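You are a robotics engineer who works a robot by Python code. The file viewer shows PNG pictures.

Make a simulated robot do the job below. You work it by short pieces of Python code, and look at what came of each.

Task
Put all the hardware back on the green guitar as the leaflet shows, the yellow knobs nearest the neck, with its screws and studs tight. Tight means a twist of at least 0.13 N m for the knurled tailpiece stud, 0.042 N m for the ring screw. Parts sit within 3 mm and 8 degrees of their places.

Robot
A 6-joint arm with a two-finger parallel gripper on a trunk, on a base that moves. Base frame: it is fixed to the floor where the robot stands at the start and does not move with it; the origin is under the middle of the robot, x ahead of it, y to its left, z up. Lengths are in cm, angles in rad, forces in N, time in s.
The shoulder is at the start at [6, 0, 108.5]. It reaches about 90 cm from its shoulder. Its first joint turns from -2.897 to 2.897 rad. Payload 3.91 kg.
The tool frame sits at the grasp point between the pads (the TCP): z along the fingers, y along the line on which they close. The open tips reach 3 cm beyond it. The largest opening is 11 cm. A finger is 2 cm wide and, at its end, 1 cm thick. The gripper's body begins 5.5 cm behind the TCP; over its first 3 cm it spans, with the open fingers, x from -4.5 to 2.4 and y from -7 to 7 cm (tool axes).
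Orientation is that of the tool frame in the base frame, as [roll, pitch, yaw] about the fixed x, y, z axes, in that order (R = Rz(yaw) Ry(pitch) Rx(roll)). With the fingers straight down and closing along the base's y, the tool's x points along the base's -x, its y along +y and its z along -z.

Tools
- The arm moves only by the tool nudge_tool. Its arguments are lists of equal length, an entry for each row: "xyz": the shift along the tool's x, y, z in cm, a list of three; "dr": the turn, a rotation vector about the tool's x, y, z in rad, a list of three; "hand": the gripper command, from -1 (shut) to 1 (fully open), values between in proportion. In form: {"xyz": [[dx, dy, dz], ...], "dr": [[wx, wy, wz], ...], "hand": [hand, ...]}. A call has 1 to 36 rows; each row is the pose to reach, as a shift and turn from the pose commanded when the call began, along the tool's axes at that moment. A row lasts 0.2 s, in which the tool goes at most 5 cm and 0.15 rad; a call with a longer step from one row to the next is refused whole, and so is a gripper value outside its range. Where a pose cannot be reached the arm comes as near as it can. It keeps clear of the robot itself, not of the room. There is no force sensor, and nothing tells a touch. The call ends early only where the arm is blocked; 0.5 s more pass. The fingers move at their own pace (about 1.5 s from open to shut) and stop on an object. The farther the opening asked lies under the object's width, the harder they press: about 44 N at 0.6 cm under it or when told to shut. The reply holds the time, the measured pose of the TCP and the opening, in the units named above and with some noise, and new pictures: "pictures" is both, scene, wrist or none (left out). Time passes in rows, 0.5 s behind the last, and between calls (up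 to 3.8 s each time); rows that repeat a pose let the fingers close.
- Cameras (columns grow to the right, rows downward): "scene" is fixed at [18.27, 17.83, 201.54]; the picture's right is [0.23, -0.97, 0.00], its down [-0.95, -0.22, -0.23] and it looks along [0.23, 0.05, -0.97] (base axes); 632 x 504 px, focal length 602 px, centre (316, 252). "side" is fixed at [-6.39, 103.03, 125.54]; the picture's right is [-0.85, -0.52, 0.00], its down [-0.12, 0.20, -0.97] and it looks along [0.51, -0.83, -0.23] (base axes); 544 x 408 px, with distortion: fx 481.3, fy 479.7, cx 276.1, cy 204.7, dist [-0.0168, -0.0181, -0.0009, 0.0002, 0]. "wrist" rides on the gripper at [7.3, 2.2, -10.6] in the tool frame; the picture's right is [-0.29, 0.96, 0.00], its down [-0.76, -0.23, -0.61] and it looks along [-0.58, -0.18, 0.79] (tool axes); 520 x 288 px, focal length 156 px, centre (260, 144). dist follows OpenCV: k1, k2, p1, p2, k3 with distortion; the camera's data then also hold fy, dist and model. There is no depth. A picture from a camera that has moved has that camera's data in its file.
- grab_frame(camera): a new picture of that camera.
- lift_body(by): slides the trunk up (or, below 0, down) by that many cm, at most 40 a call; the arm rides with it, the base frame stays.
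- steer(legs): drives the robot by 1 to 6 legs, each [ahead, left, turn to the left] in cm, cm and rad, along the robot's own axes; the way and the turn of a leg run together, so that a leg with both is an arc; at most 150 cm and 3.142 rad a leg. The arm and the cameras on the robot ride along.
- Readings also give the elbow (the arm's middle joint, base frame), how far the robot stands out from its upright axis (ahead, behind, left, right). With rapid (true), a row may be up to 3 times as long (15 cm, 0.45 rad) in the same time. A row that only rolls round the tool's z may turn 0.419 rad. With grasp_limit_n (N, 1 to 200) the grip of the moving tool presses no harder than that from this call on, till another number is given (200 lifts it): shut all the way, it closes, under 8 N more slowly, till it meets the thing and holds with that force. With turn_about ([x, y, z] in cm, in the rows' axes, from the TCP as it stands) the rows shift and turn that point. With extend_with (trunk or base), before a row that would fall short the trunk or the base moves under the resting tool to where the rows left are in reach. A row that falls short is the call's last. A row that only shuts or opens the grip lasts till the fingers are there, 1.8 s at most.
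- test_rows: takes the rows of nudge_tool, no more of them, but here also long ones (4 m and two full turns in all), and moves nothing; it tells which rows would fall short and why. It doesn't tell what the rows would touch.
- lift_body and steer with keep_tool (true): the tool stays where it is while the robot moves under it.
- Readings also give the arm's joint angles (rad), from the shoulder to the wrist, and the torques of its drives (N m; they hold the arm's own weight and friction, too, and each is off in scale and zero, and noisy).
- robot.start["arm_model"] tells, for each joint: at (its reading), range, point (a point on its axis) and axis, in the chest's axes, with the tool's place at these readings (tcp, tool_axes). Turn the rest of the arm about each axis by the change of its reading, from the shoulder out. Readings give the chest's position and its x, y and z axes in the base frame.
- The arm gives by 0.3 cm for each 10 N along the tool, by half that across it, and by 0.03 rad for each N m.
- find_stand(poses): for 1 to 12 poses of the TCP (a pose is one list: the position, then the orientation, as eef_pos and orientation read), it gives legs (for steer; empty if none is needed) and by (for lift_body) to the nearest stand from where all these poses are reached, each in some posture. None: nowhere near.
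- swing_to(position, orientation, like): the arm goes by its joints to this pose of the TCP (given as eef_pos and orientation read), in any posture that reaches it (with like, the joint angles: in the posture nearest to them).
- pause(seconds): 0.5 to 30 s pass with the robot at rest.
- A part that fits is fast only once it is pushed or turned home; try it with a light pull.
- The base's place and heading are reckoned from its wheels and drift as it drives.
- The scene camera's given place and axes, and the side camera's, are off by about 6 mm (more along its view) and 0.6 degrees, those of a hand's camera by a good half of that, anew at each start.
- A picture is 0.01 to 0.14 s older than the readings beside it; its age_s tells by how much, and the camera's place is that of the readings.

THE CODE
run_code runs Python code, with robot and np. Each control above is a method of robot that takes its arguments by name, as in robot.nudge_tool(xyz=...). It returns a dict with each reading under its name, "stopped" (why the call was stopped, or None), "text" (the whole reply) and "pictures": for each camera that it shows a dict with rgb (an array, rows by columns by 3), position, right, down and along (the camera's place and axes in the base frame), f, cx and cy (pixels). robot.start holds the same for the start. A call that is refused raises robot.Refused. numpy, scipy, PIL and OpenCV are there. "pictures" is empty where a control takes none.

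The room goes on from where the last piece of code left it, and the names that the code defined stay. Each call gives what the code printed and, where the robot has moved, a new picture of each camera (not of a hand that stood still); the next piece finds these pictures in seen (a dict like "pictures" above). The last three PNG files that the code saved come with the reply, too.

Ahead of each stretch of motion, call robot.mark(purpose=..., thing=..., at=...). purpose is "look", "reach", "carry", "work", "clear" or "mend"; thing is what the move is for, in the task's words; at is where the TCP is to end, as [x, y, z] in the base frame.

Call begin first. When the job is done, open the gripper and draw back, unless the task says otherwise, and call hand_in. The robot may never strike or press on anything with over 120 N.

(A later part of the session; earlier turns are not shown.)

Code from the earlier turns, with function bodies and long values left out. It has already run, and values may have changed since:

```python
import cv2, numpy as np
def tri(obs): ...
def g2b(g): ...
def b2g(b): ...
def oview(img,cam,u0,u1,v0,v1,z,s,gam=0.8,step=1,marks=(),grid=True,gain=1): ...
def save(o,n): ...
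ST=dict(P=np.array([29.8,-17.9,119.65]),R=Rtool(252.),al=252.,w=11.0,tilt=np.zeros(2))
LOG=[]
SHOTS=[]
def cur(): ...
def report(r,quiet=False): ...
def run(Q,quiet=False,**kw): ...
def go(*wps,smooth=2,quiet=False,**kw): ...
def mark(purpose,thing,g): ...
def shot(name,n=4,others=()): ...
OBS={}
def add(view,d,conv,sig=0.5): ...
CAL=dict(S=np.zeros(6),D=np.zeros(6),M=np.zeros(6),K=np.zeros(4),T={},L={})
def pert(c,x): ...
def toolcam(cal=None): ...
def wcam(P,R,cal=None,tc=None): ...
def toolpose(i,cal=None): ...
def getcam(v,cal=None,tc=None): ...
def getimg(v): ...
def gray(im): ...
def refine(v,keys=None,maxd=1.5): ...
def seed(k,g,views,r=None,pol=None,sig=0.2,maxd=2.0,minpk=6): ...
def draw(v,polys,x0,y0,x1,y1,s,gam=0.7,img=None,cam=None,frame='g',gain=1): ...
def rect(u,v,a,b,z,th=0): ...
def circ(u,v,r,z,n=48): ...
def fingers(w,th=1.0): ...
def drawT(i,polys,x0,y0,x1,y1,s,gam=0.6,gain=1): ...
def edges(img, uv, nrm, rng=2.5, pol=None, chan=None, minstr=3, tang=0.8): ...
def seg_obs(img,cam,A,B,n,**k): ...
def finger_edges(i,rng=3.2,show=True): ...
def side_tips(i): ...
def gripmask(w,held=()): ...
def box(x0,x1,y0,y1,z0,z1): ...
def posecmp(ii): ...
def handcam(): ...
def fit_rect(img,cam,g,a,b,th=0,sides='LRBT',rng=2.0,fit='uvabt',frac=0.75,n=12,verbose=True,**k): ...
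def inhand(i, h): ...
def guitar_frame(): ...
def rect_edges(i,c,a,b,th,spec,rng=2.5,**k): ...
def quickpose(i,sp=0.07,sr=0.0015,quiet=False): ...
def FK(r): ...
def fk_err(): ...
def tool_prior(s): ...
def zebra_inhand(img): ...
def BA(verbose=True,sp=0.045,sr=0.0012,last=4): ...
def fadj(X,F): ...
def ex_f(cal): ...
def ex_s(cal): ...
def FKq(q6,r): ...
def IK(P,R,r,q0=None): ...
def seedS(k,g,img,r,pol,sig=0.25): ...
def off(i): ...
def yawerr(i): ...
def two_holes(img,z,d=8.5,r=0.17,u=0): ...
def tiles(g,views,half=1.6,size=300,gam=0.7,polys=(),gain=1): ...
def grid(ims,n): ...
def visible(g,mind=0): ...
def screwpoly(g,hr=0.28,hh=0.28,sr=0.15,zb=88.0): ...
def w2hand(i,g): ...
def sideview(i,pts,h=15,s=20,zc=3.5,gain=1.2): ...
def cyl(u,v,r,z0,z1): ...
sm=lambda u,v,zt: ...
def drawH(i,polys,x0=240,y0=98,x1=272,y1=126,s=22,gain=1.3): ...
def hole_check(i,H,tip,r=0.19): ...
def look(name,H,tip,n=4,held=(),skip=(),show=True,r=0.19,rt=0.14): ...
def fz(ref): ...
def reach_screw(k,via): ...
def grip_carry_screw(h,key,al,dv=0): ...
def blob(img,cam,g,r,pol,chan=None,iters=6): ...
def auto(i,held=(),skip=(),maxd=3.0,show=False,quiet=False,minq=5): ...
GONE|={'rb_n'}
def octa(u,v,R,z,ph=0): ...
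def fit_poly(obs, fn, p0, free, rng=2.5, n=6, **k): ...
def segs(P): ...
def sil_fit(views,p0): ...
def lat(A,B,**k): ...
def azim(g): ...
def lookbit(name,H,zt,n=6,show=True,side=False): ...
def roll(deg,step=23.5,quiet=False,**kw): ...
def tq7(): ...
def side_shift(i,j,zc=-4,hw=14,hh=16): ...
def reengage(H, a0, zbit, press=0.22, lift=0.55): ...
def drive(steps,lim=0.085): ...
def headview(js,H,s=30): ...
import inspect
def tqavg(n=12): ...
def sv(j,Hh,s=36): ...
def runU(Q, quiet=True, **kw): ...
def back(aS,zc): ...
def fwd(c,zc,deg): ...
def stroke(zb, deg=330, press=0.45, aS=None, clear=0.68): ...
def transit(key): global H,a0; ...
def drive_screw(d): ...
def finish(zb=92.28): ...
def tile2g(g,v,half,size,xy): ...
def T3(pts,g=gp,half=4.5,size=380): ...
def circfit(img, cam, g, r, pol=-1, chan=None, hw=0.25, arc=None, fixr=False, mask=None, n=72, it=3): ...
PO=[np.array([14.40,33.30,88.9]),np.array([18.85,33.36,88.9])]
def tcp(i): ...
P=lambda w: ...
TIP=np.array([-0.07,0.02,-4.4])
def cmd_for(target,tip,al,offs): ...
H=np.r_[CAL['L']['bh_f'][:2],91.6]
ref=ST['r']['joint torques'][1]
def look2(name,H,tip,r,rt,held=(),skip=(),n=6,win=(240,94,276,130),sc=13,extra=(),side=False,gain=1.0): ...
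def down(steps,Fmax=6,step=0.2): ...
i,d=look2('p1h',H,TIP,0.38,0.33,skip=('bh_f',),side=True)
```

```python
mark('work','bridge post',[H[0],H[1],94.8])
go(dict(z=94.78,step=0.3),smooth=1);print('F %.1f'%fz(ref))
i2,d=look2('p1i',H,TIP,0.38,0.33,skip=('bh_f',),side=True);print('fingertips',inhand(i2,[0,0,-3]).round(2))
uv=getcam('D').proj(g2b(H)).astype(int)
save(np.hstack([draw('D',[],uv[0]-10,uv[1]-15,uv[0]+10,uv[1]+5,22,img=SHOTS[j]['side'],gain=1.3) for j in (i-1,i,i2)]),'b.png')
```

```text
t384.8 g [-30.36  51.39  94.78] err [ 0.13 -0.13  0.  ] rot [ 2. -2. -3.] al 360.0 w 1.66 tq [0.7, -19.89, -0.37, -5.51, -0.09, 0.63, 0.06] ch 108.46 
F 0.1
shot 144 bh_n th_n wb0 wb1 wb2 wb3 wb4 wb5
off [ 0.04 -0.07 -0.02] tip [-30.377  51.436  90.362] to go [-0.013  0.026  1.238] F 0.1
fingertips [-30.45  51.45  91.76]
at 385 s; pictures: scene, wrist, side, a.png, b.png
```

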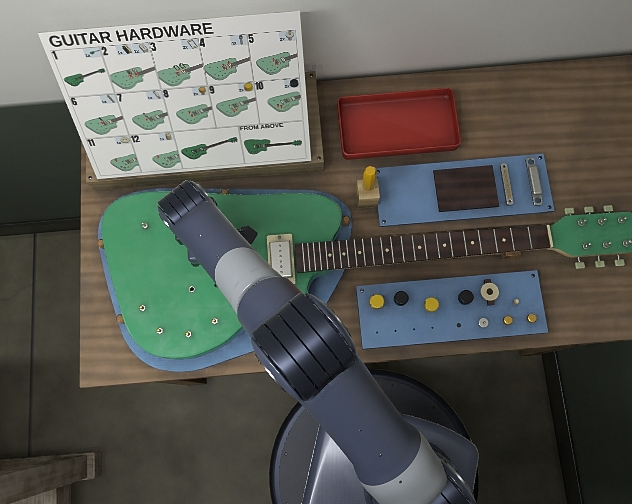

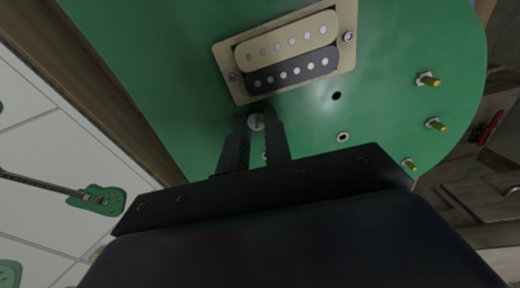

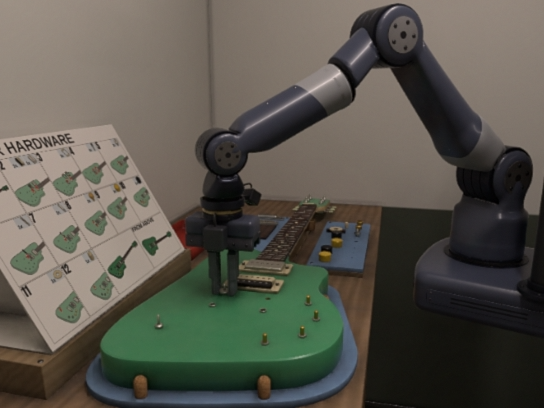

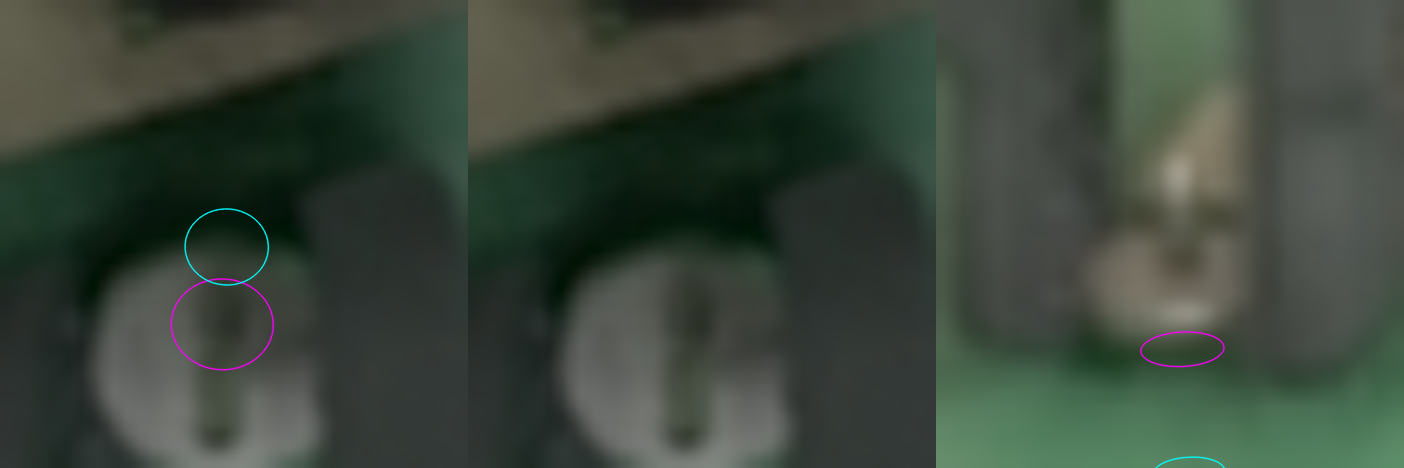

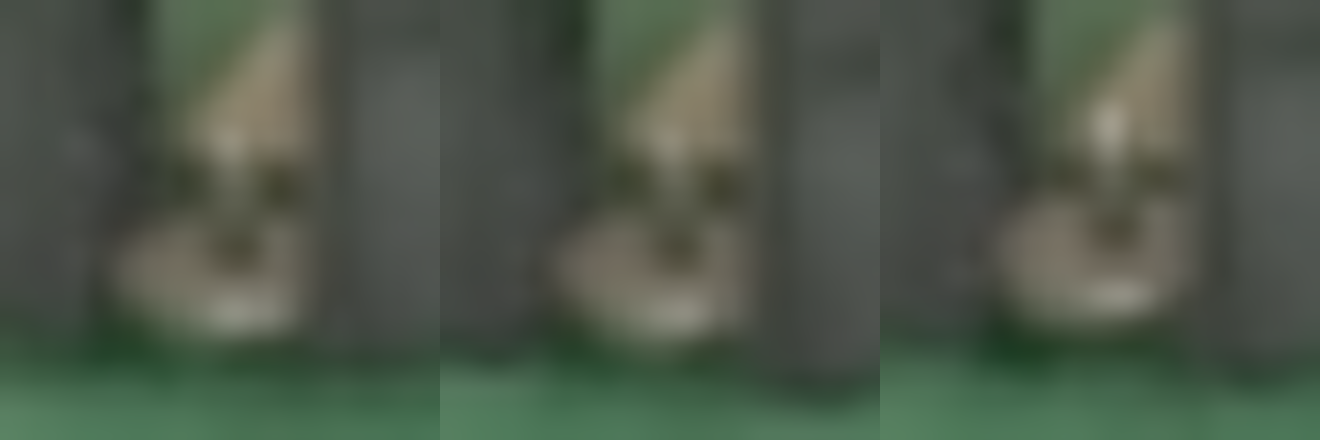

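```python
go(dict(z=94.55),dict(w=2.3),dict(n=1),dict(z=95.33,step=0.4),smooth=1,quiet=True)
go(dict(w=0),smooth=1,grasp_limit_n=30)
i0,d=look2('p1j',H,TIP,0.38,0.33,skip=('bh_f',),side=True);print('fingertips',inhand(i0,[0,0,-3]).round(2))
def tipz(name='z',held=(),skip=()):
    s=shot(name,4,('side',));i=len(SHOTS)-1;auto(i,held,skip=skip,quiet=True);quickpose(i,sp=0.12,quiet=True);t=inhand(i,[0,0,-3]);print('   tips',t.round(3),'nobs',sum(k[0]==i for k in OBS));return i,t[2]
GONE|={'bh_f'}
js=[i0]
for s_ in (0.55,0.45,0.45):
    down([s_],50,step=0.15);j,z=tipz();js.append(j)
uv=getcam('D').proj(g2b(H)).astype(int)
save(np.hstack([draw('D',[],uv[0]-10,uv[1]-15,uv[0]+10,uv[1]+5,18,img=SHOTS[j]['side'],gain=1.3) for j in js]),'b.png')
```

```text
t387.8 g [-30.34  51.49  95.59] err [ 0.15 -0.03  0.26] rot [-1. -6. -3.] al 360.0 w 0.24 tq [1.05, -20.65, -0.35, -5.46, 0.06, 0.2, -0.02] ch 108.46 
shot 145 bh_n th_n wb0 wb1 wb2 wb3 wb4 wb5
off [ 0.05 -0.09  0.16] tip [-30.347  51.403  91.087] to go [-0.043  0.059  0.513] F -1.3
fingertips [-30.42  51.42  92.49]
cmd z 94.78 err [ 0.05 -0.13  0.63] rot [-1. -6. -3.] F 12.5 w 0.24 tq7 -0.02
   tips [-30.434  51.443  92.419] nobs 8
cmd z 94.33 err [ 0.12 -0.25  0.87] rot [-1. -4. -3.] F 14.9 w 0.24 tq7 -0.04
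   tips [-30.448  51.447  92.163] nobs 8
cmd z 93.88 err [ 0.11 -0.26  1.31] rot [ 3. -4. -2.] F 24.2 w 0.24 tq7 0.05
   tips [-30.448  51.447  92.153] nobs 8
at 390 s; pictures: scene, wrist, side, a.png, b.png
```

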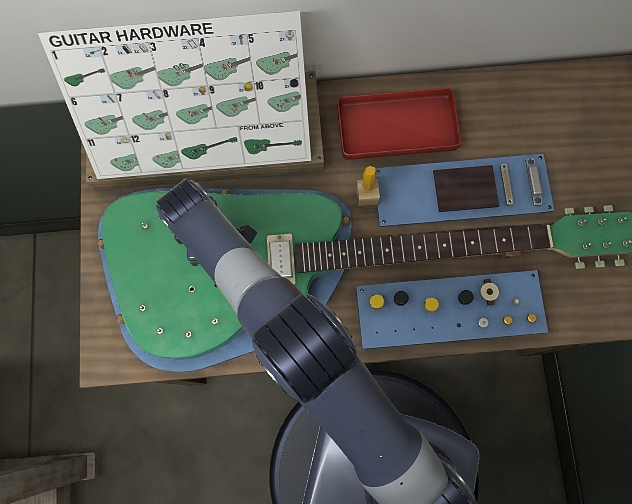

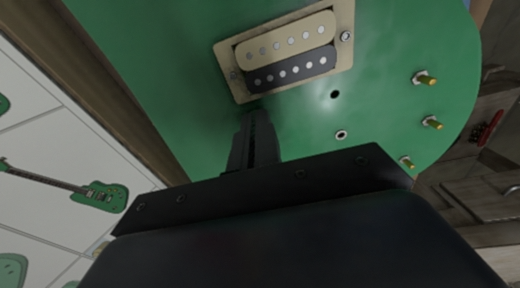

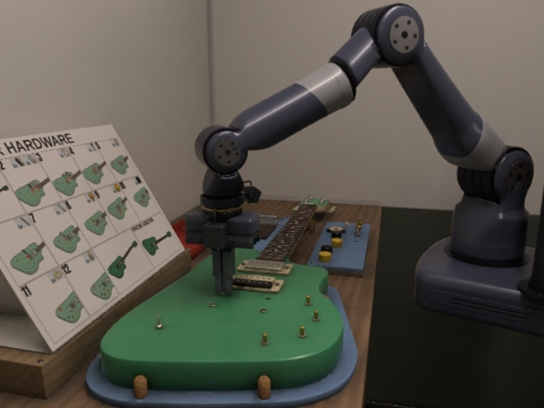

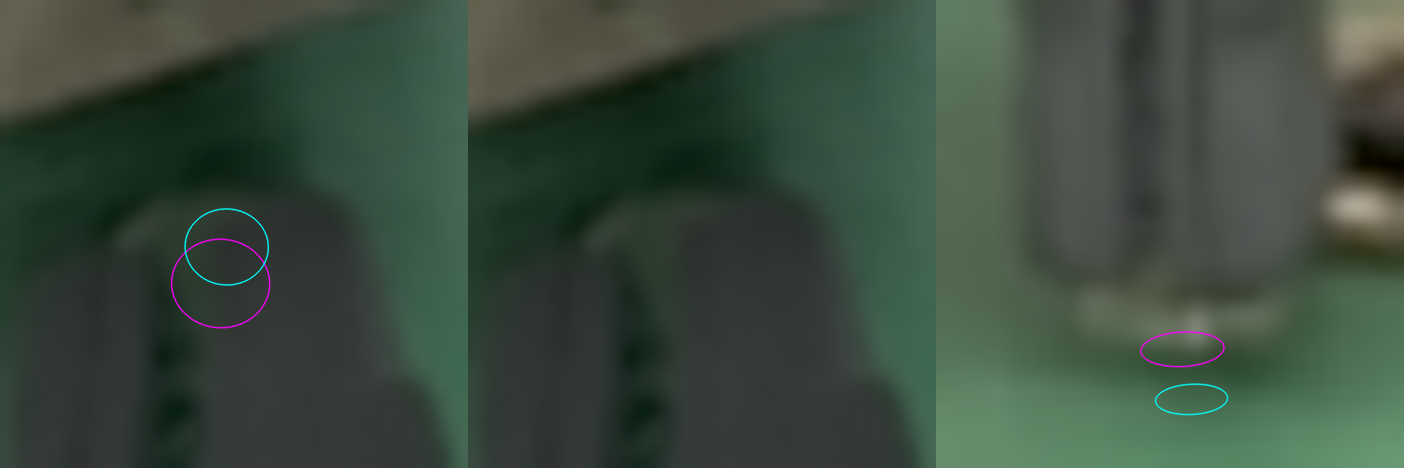

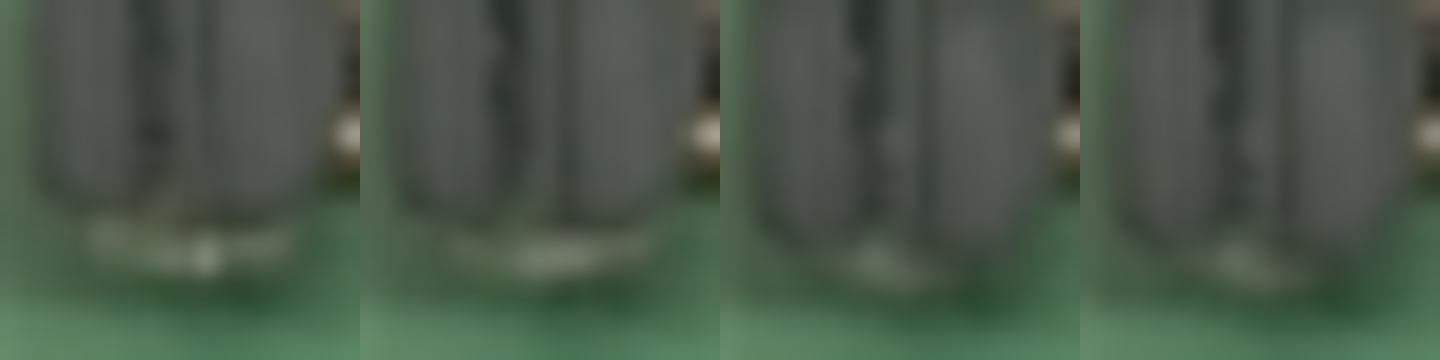

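```python
mark('clear','bridge post',[H[0],H[1],98])
go(dict(z=95.0,step=0.6),dict(w=1.6),dict(n=1),dict(z=97.5,w=2.5,step=2.5),smooth=1,quiet=True)
s=shot('p1k',6,('side',));j=len(SHOTS)-1;auto(j);quickpose(j,quiet=True)
print(circfit(getimg(j),getcam(j),[H[0],H[1],92.1],0.9,chan=[1,-0.5,0.5]))
PP=lambda w,zt:[circ(w[0],w[1],0.9,zt),circ(w[0],w[1],0.9,zt-0.3),circ(w[0],w[1],0.2,zt+1.0)]
save(np.hstack(tiles([H[0],H[1],92.2],[j],1.7,400,polys=PP(H,92.16),gain=1.5)+tiles([H[0],H[1],92.2],[j],1.7,400,gain=1.5)),'a.png')
PO[1]=np.array([18.90,33.31,88.85])
mark('reach','bridge post',PO[1]+[0,0,2.7])
go(dict(p=(-26,50,99.3)),dict(p=(14,35,97.5),w=3.2),dict(p=(18.8,33.37,94.5),n=2),dict(z=93.2,n=1))
s=shot('p2a',6,('side','scene'));i=len(SHOTS)-1;auto(i);quickpose(i,quiet=True)
g,r=circfit(getimg(i),getcam(i),PO[1],0.9);print(g,r,circfit.sg,'tips',inhand(i,[0,0,-3]).round(3),'off',off(i).round(2))
```

```text
shot 149 bh_n th_n wb0 wb1 wb2 wb3 wb4 wb5
(array([-30.3719,  51.4617,  92.1   ]), np.float64(0.9173995831540027))
t396.2 g [18.76 33.21 93.27] err [-0.04 -0.16  0.07] rot [ 3. -1.  1.] al 360.0 w 3.17 tq [0.62, -10.85, -0.4, -3.34, -0.01, -0.04, 0.06] ch 108.30 
shot 150 d6 d7
[18.9145 33.2743 88.85  ] 0.907280319900288 0.013550088617523295 tips [18.764 33.294 90.275] off [-0.04 -0.08  0.08]
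at 396 s; pictures: scene, wrist, side, a.png
```

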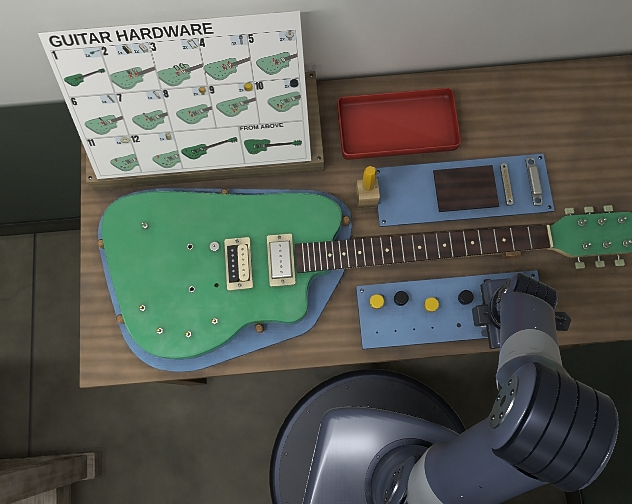

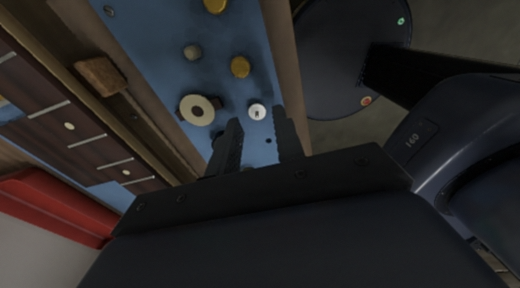

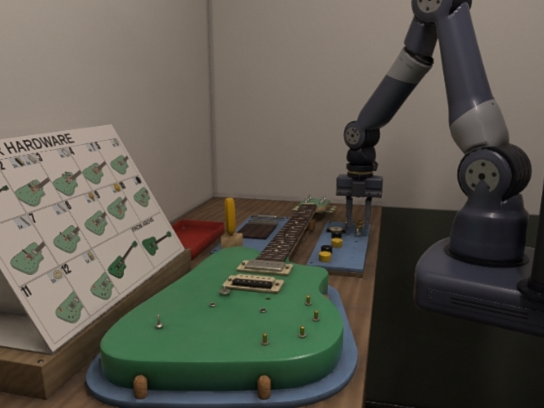

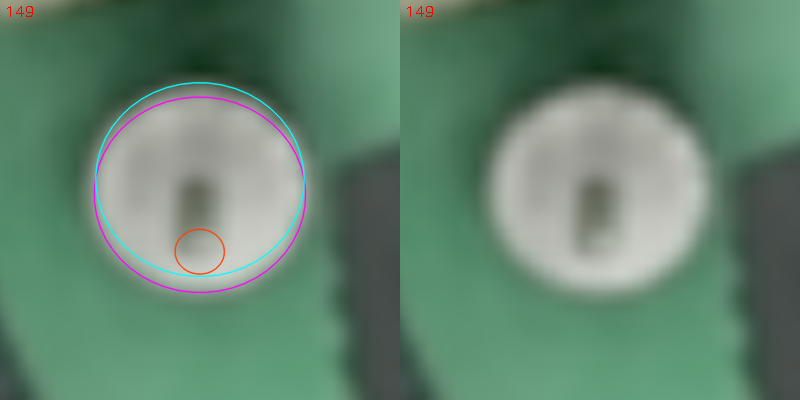

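```python
go(dict(uv=cur()[:2]+[0.12,-0.01],z=92.3,w=2.8,step=0.9),dict(z=91.5,w=2.5,step=0.7),quiet=True)
go(dict(w=0),smooth=1,grasp_limit_n=40)
s=shot('p2b',6,('side',));ib=len(SHOTS)-1;auto(ib);quickpose(ib,quiet=True);print(off(ib).round(2))
H=np.r_[CAL['L']['bh_n'][:2],91.6];print(H)
mark('carry','bridge post',[H[0],H[1],94.8])
go(dict(d=(0,0,0.6),step=0.3),dict(d=(0,0,3.4),step=1.2))
s=shot('p2c',16,('side',));i=len(SHOTS)-1;auto(i);quickpose(i,quiet=True);print(off(i).round(2))
g=TIP
PH=[circ(g[0],g[1],0.9,-2.67),circ(g[0],g[1],0.9,-2.97),circ(g[0],g[1],0.2,-1.67),circ(g[0],g[1],0.33,-4.4)]
save(np.vstack([np.hstack([drawH(j,PH,240,98,276,134,13,gain=1),drawH(j,[],240,98,276,134,13,gain=1)]) for j in (138,i)]),'a.png')
```

```text
t398.5 g [19.17 33.13 91.59] err [ 0.25 -0.23  0.09] rot [-6.  0. -0.] al 360.0 w 1.63 tq [1.0, -11.95, -0.36, -2.57, 0.06, 0.09, 0.02] ch 108.31 
shot 151 d6 d7
[ 0.08 -0.11  0.06]
[-30.3618  44.0747  91.6   ]
t400.0 g [18.94 33.25 95.65] err [ 0.02 -0.11  0.15] rot [-6.  0. -0.] al 360.0 w 1.63 tq [0.8, -10.13, -0.37, -4.14, 0.1, 0.04, 0.0] ch 108.30 
shot 152 d6 d7
[ 0.   -0.01  0.15]
at 400 s; pictures: scene, wrist, side, a.png
```

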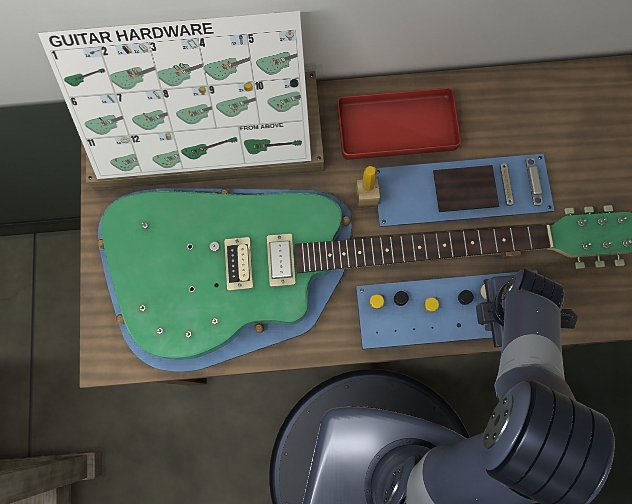

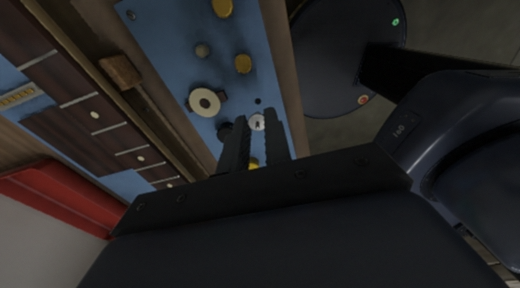

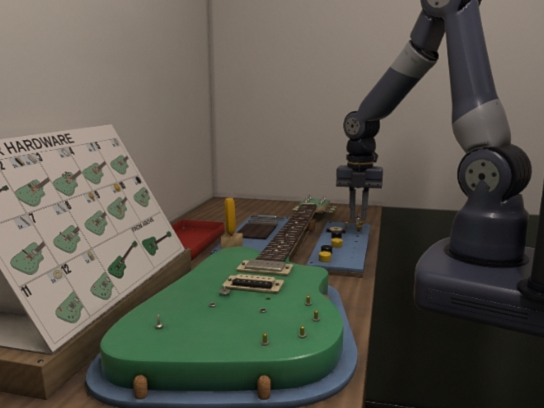

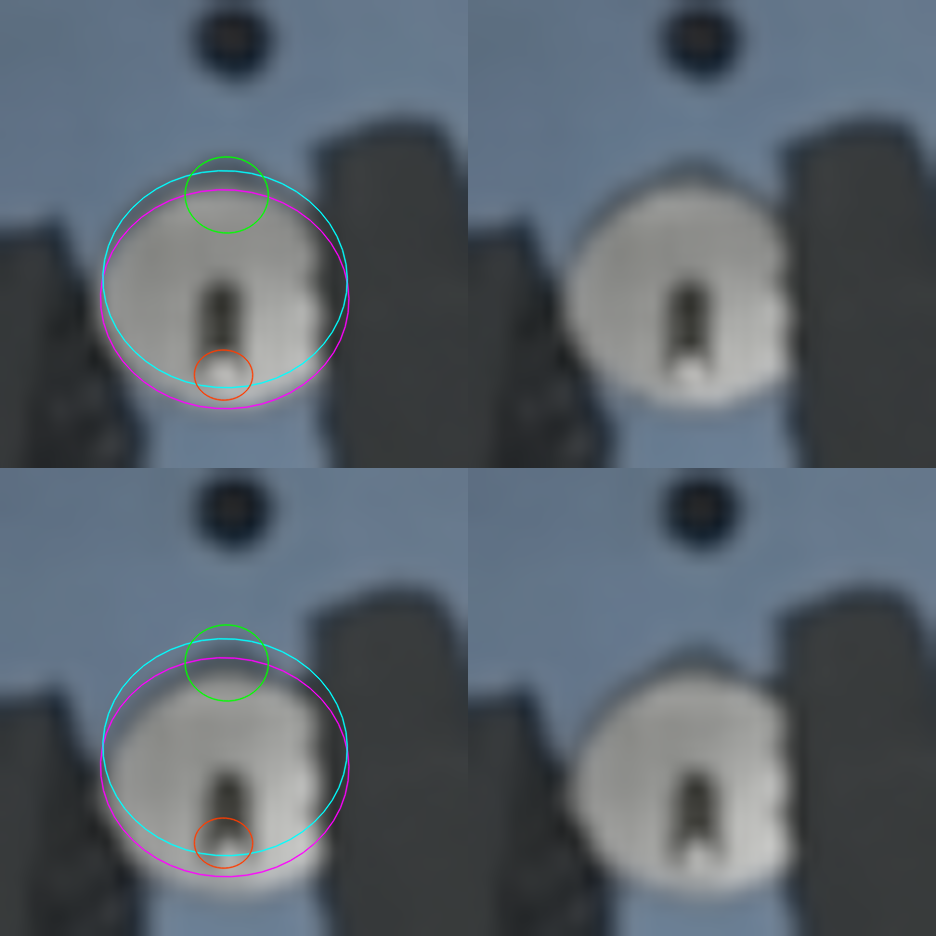

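```python
TIP=np.array([0.06,0.02,-4.34])
q=cmd_for(H+[0,0,0.33],TIP,360,[0.02,-0.05,0.02]);print(q)
go(dict(p=(15,34.5,99)),dict(p=(-26,43.2,99.5)),dict(p=q+[0,0,1.3],n=2),dict(p=q,n=2))
ref=ST['r']['joint torques'][1];GONE|={'bh_n'}
i,d=look2('p2d',H,TIP,0.38,0.33,side=True)
```

```text
[-30.3218  44.1447  96.25  ]
t404.6 g [-30.11  44.07  96.21] err [ 0.22 -0.07 -0.04] rot [-6.  0. -0.] al 360.0 w 1.63 tq [1.31, -17.18, -0.36, -5.84, 0.08, 0.11, -0.03] ch 108.46 
shot 153 wb0 wb1 wb2 wb3 wb4 wb5
off [ 0.13 -0.16 -0.05] tip [-30.248  43.951  91.857] to go [-0.114  0.123 -0.257] F 0.0
at 405 s; pictures: scene, wrist, side, a.png
```

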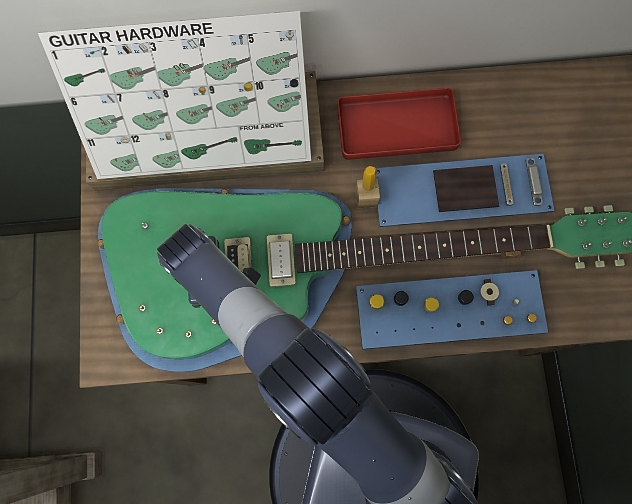

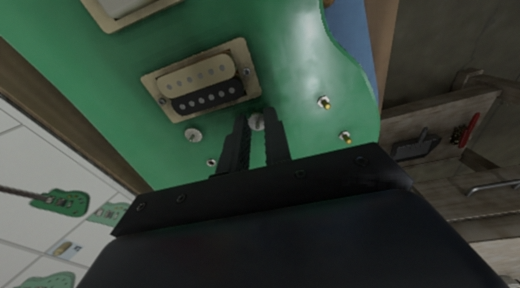

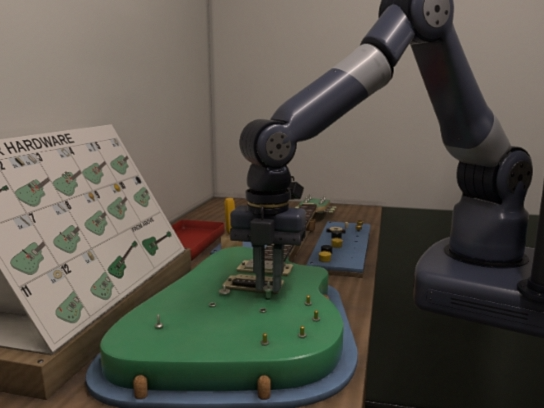

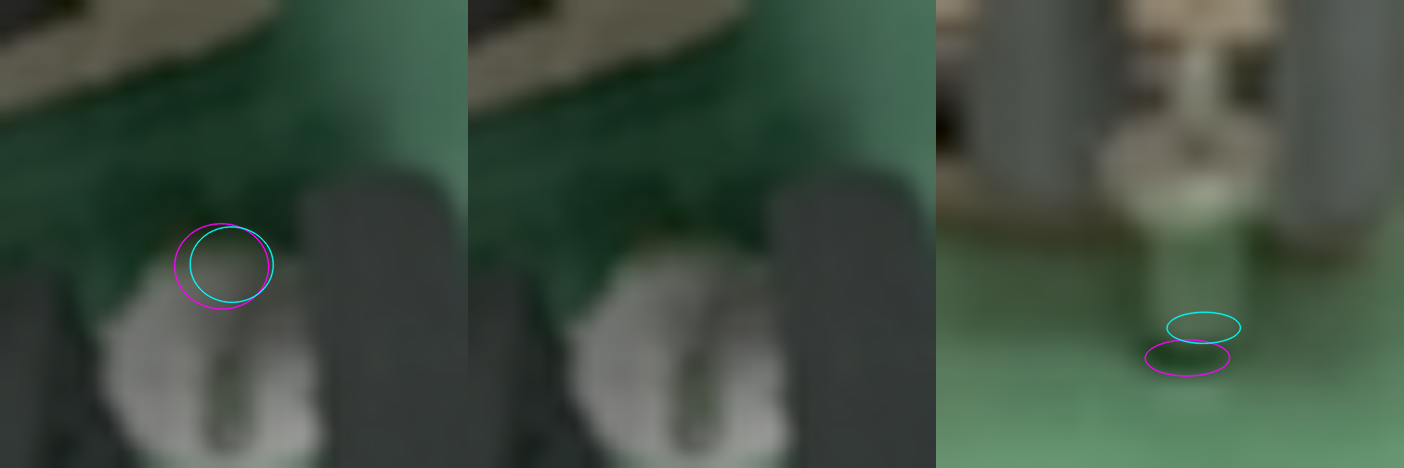

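```python
go(dict(d=(-0.08,0.085,-0.08)),smooth=1)
i,d=look2('p2e',H,TIP,0.38,0.33,side=True)
if np.hypot(*d[:2])<0.055:
    ok=down([0.42],Fmax=4)
    if ok: ok=down([0.75],Fmax=5,step=0.25)
    if ok: ok=down([0.35,0.35],Fmax=8,step=0.18)
    i,d=look2('p2f',H,TIP,0.38,0.33,side=True);print('fingertips',inhand(i,[0,0,-3]).round(2))
```

```text
t405.1 g [-30.3   44.06  96.21] err [ 0.1  -0.17  0.04] rot [-6. -2. -0.] al 360.0 w 1.63 tq [0.72, -17.61, -0.36, -5.69, 0.07, 0.12, 0.03] ch 108.46 
shot 154 wb0 wb1 wb2 wb3 wb4 wb5
off [ 0.09 -0.07 -0.02] tip [-30.368  44.117  91.814] to go [ 0.006 -0.042 -0.214] F -0.9
cmd z 95.75 err [ 0.02 -0.1   0.02] rot [-7. -2. -0.] F -1.3 w 1.63 tq7 0.05
cmd z 95.00 err [ 0.22 -0.1   0.09] rot [-7. -2. -0.] F -1.5 w 1.63 tq7 -0.02
cmd z 94.65 err [ 0.22 -0.27  0.16] rot [-6. -2. -0.] F 3.1 w 1.63 tq7 0.02
cmd z 94.30 err [ 0.2  -0.27  0.51] rot [-6.  0. -0.] F 10.2 w 1.63 tq7 -0.03
shot 155 wb0 wb1 wb2 wb3 wb4 wb5
off [ 0.11 -0.09  0.54] tip [-30.351  44.099  90.501] to go [-0.011 -0.024  1.099] F 10.2
fingertips [-30.29  44.12  91.84]
at 408 s; pictures: scene, wrist, side, a.png
```

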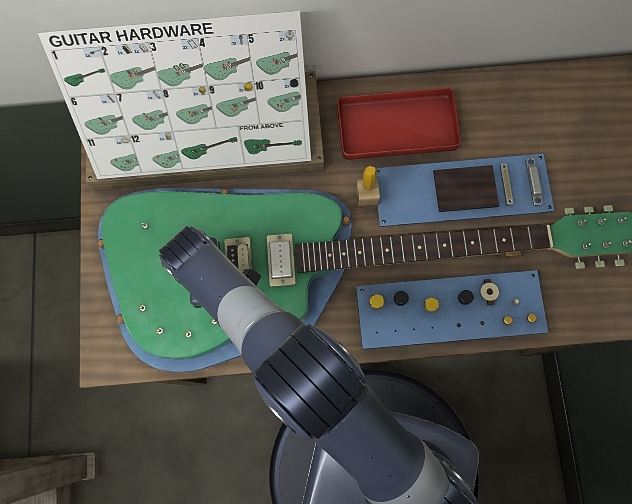

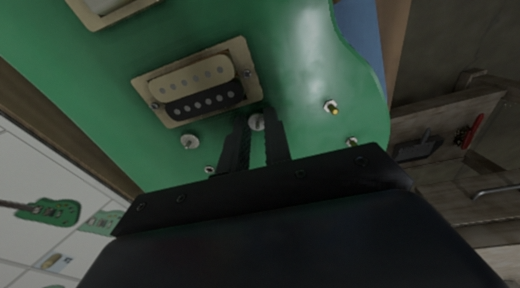

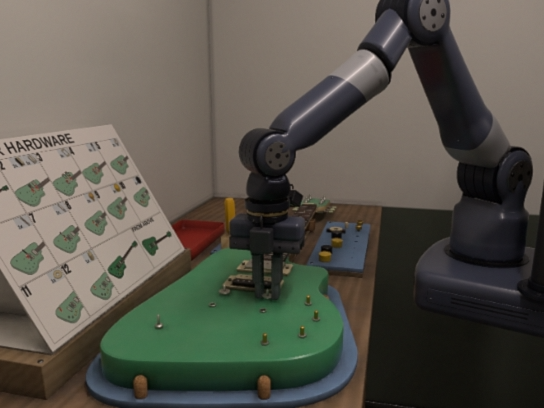

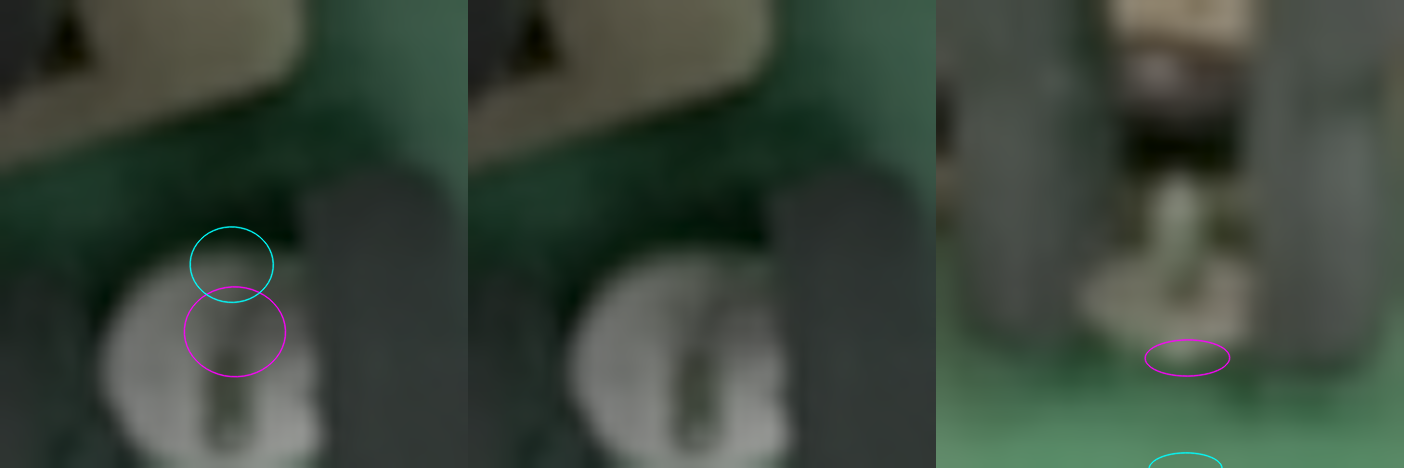

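```python
gb=np.array([27.6,60.2,87.5]);vs=sorted(visible(gb),key=lambda a:-a[1]);print(vs[:25])
gt=np.array([33,60.3,87.5]);vt=sorted(visible(gt),key=lambda a:-a[1]);print(vt[:25])
vv=[v for v,s in vs[:5]]+['S']
o=[oview(getimg(v),getcam(v),24.5,36,54,66.5,87.6,42,gam=0.75,grid=False) for v in vv]
save(np.vstack([np.hstack(o[:3]),np.hstack(o[3:])]),'a.png')
T=tiles([30,60.2,87.5],vv[:5]+['D'],6,480);save(np.vstack([np.hstack(T[:3]),np.hstack(T[3:])]),'b.png')
```

```text
[(26, 11.6), (64, 9.1), (135, 8.8), (152, 8.3), (63, 7.2), (134, 7.0), (65, 6.2), (70, 5.3), (73, 5.3), (77, 5.3), (81, 5.3), (84, 5.3), (85, 5.3), (89, 5.3), (92, 5.3), (40, 5.0), (13, 4.9), (39, 4.9), (36, 4.8), (37, 4.8), (38, 4.8), (35, 4.7), (41, 4.7), (45, 4.7), (43, 4.6)]
[(63, 7.4), (134, 7.1), (65, 6.3), (73, 5.1), (77, 5.1), (81, 5.1), (92, 5.1), (13, 4.9), (39, 4.8), (40, 4.8), (37, 4.7), (38, 4.7), (35, 4.6), (36, 4.6), (41, 4.6), (45, 4.6), (44, 4.5), (43, 4.4), (115, 4.4), (119, 4.4), (113, 4.3), (117, 4.3), (121, 4.3), (95, 4.2), (97, 4.2)]
at 408 s; pictures: a.png, b.png
```

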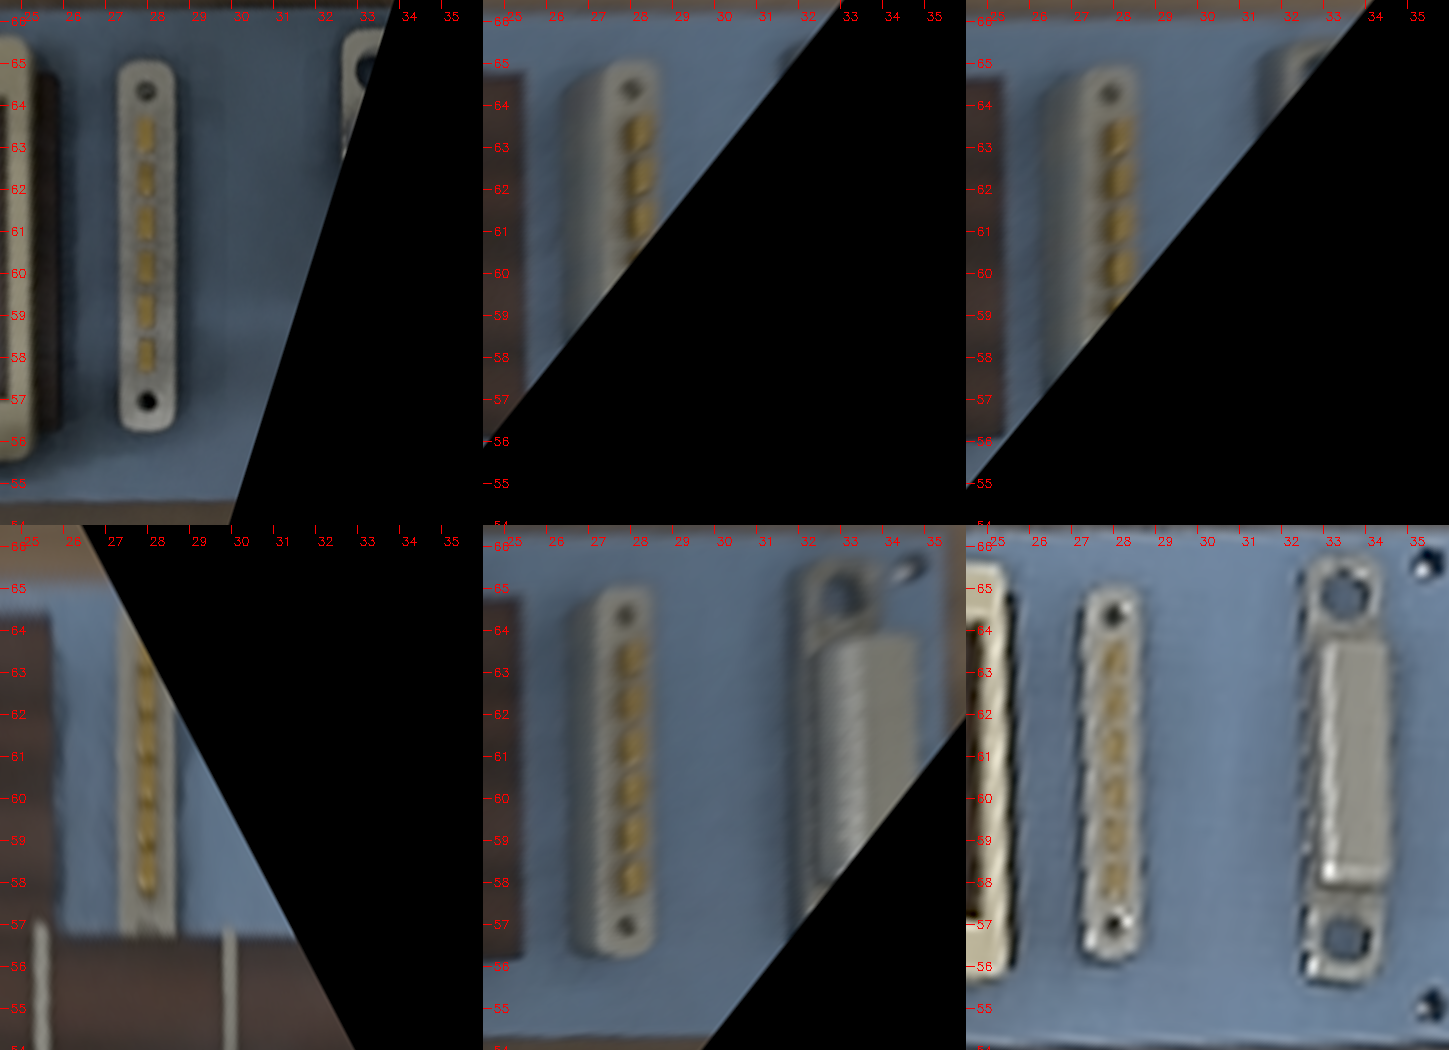

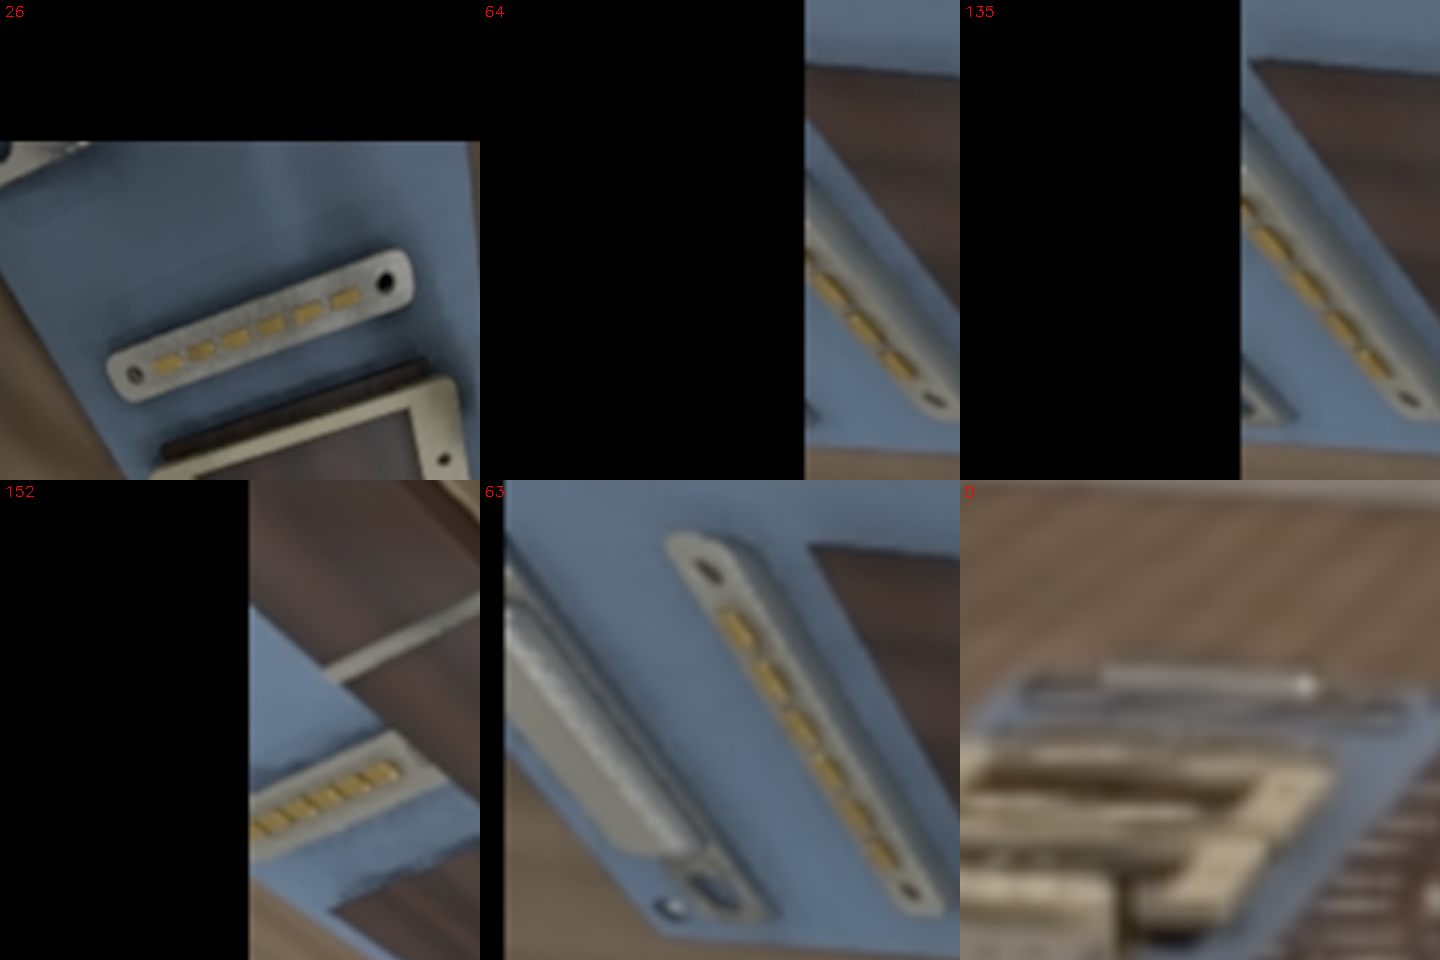

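```python
for nm,g in (('brf',[28.0,64.33,87.55]),('brn',[28.02,56.95,87.55])):
    ob=[]
    for v in (26,63,64,65,134,135,'S',70,73,81,92):
        c=getcam(v);uv=c.proj(g2b(g))
        if not isinstance(v,str) and not(6<uv[0]<514 and 6<uv[1]<282): continue
        gg,pk=blob(getimg(v),c,g,0.25,-1)
        if gg is not None and pk>10 and np.linalg.norm(gg-g)<0.4: ob.append((c,c.proj(g2b(gg))));print(v,gg.round(2),round(pk),end='; ')
    X,e=tri(ob);print('\n',nm,b2g(X).round(3),e);CAL['L'][nm]=b2g(X)
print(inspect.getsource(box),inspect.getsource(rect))
zt=CAL['L']['brn'][2]
PL=[rect(28.0,60.64,1.36,8.8,0,zt) ,rect(28.0,60.64,1.36,8.8,0,86.72),[[25.9,56.3,87.1],[25.9,64.8,87.1]],[[25.9,56.3,86.72],[25.9,64.8,86.72]]] if len(inspect.signature(rect).parameters)>=6 else None
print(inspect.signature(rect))
```

```text
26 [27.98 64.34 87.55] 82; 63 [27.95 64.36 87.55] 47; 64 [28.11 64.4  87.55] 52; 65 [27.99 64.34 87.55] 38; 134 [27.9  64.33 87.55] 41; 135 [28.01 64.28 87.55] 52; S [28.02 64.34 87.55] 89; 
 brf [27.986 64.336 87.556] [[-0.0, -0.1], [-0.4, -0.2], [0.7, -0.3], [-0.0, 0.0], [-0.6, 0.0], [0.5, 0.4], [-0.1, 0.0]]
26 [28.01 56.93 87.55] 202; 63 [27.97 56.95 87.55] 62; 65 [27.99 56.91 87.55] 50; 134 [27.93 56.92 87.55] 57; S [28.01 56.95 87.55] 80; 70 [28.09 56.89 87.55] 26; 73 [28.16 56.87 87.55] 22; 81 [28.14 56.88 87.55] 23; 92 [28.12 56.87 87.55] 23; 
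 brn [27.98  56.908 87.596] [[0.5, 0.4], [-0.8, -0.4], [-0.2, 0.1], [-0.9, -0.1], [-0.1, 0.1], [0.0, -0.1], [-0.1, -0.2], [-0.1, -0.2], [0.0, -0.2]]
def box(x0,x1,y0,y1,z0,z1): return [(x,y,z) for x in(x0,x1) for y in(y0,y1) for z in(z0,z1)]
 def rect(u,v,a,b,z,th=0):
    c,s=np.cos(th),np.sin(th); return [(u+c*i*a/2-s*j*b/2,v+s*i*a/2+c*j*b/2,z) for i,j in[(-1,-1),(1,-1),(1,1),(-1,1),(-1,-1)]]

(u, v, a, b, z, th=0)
at 408 s; pictures: none, as the robot has not moved
```

```python
PL=[rect(28.0,60.64,1.36,8.8,87.56),rect(28.0,60.64,1.36,8.8,86.76),[[25.9,56.3,87.1],[25.9,64.8,87.1]],[[25.9,56.3,86.76],[25.9,64.8,86.76]]]
T=tiles([27,62.5,87.3],[26,64,135],3.2,500,polys=PL,gain=1.2)+tiles([27,58.5,87.3],[26,134,152],3.2,500,polys=PL,gain=1.2)
save(np.vstack([np.hstack(T[:3]),np.hstack(T[3:])]),'a.png')
print(b2g(getcam(26).C),b2g(getcam(152).C))
```

```text
[ 29.8879  58.2178 102.4077] [ 25.8845  30.9847 106.0033]
at 408 s; pictures: a.png
```

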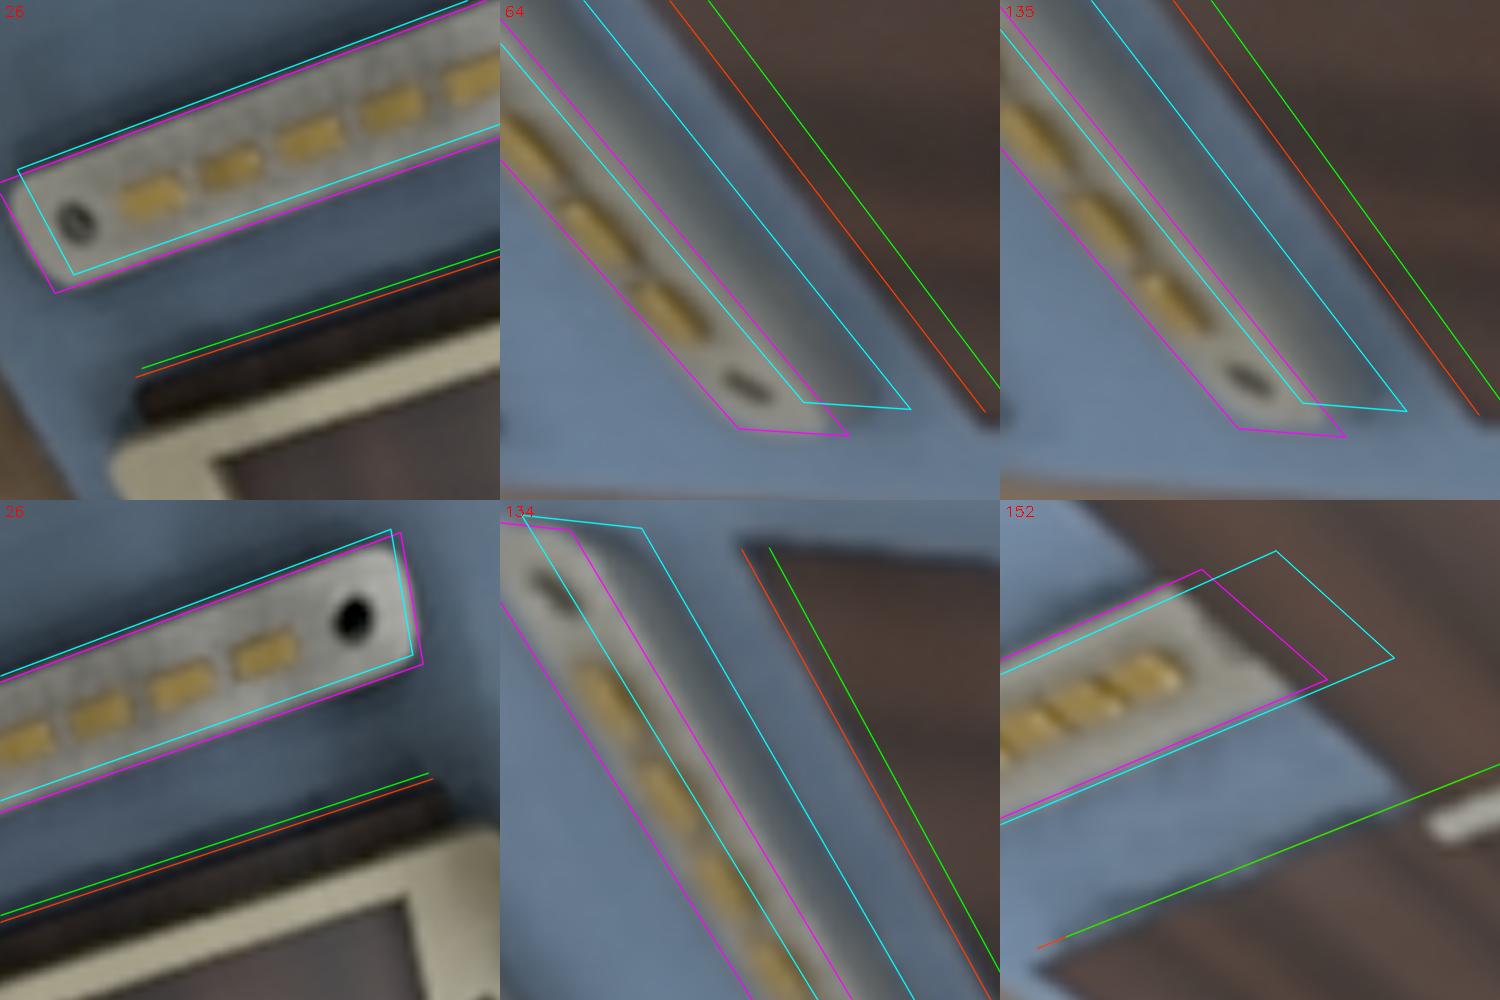

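```python
mark('clear','bridge post',[H[0],H[1],98])
go(dict(z=94.7),dict(w=2.5),dict(n=1),dict(z=97.6,w=3.2,step=1.6),smooth=1,quiet=True)
s=shot('p2g',12,('side',));jp=len(SHOTS)-1;auto(jp);quickpose(jp,quiet=True)
BRC=np.array([28.0,60.63,87.56])
mark('reach','bridge',[28,60.63,89.95])
go(dict(p=(-26,45,99.3),w=4.5),dict(p=(8,52.5,99.3),w=9.8),dict(p=(25.5,59.9,96.5)),dict(p=(27.9,60.7,93.2),n=2),dict(z=91.9,n=1))
s=shot('b1a',10,('side','scene'));i=len(SHOTS)-1;auto(i);quickpose(i,quiet=True)
hs=[blob(getimg(i),getcam(i),CAL['L'][k],0.25,-1)[0] for k in('brf','brn')];print(np.round(hs,3),np.mean(hs,0).round(3),'tips',inhand(i,[0,0,-3]).round(3),'off',off(i).round(2),yawerr(i))
PP=lambda w,zt:[circ(w[0],w[1],0.9,zt),circ(w[0],w[1],0.9,zt-0.3),circ(w[0],w[1],0.2,zt+1.0)]
o=[]
for k in('bh_f','bh_n'):
    w=CAL['L'][k];o+=tiles([w[0],w[1],92.4],[jp],1.5,370,polys=PP(w,92.16),gain=1.4)+tiles([w[0],w[1],92.4],[jp],1.5,370,gain=1.4)
save(np.hstack(o),'a.png')
```

```text
shot 156 wb0 wb1 wb2 wb3 wb4 wb5
t414.7 g [28.05 60.78 91.96] err [0.15 0.08 0.06] rot [-0. -3.  1.] al 360.0 w 9.83 tq [0.72, -22.69, -0.36, -6.01, 0.04, -0.05, 0.05] ch 108.42 
shot 157 d7
[[27.975 64.32  87.556]
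 [28.039 56.928 87.596]] [28.007 60.624 87.576] tips [27.947 60.729 88.964] off [0.04 0.03 0.06] 0.14061979108534706
at 415 s; pictures: scene, wrist, side, a.png
```

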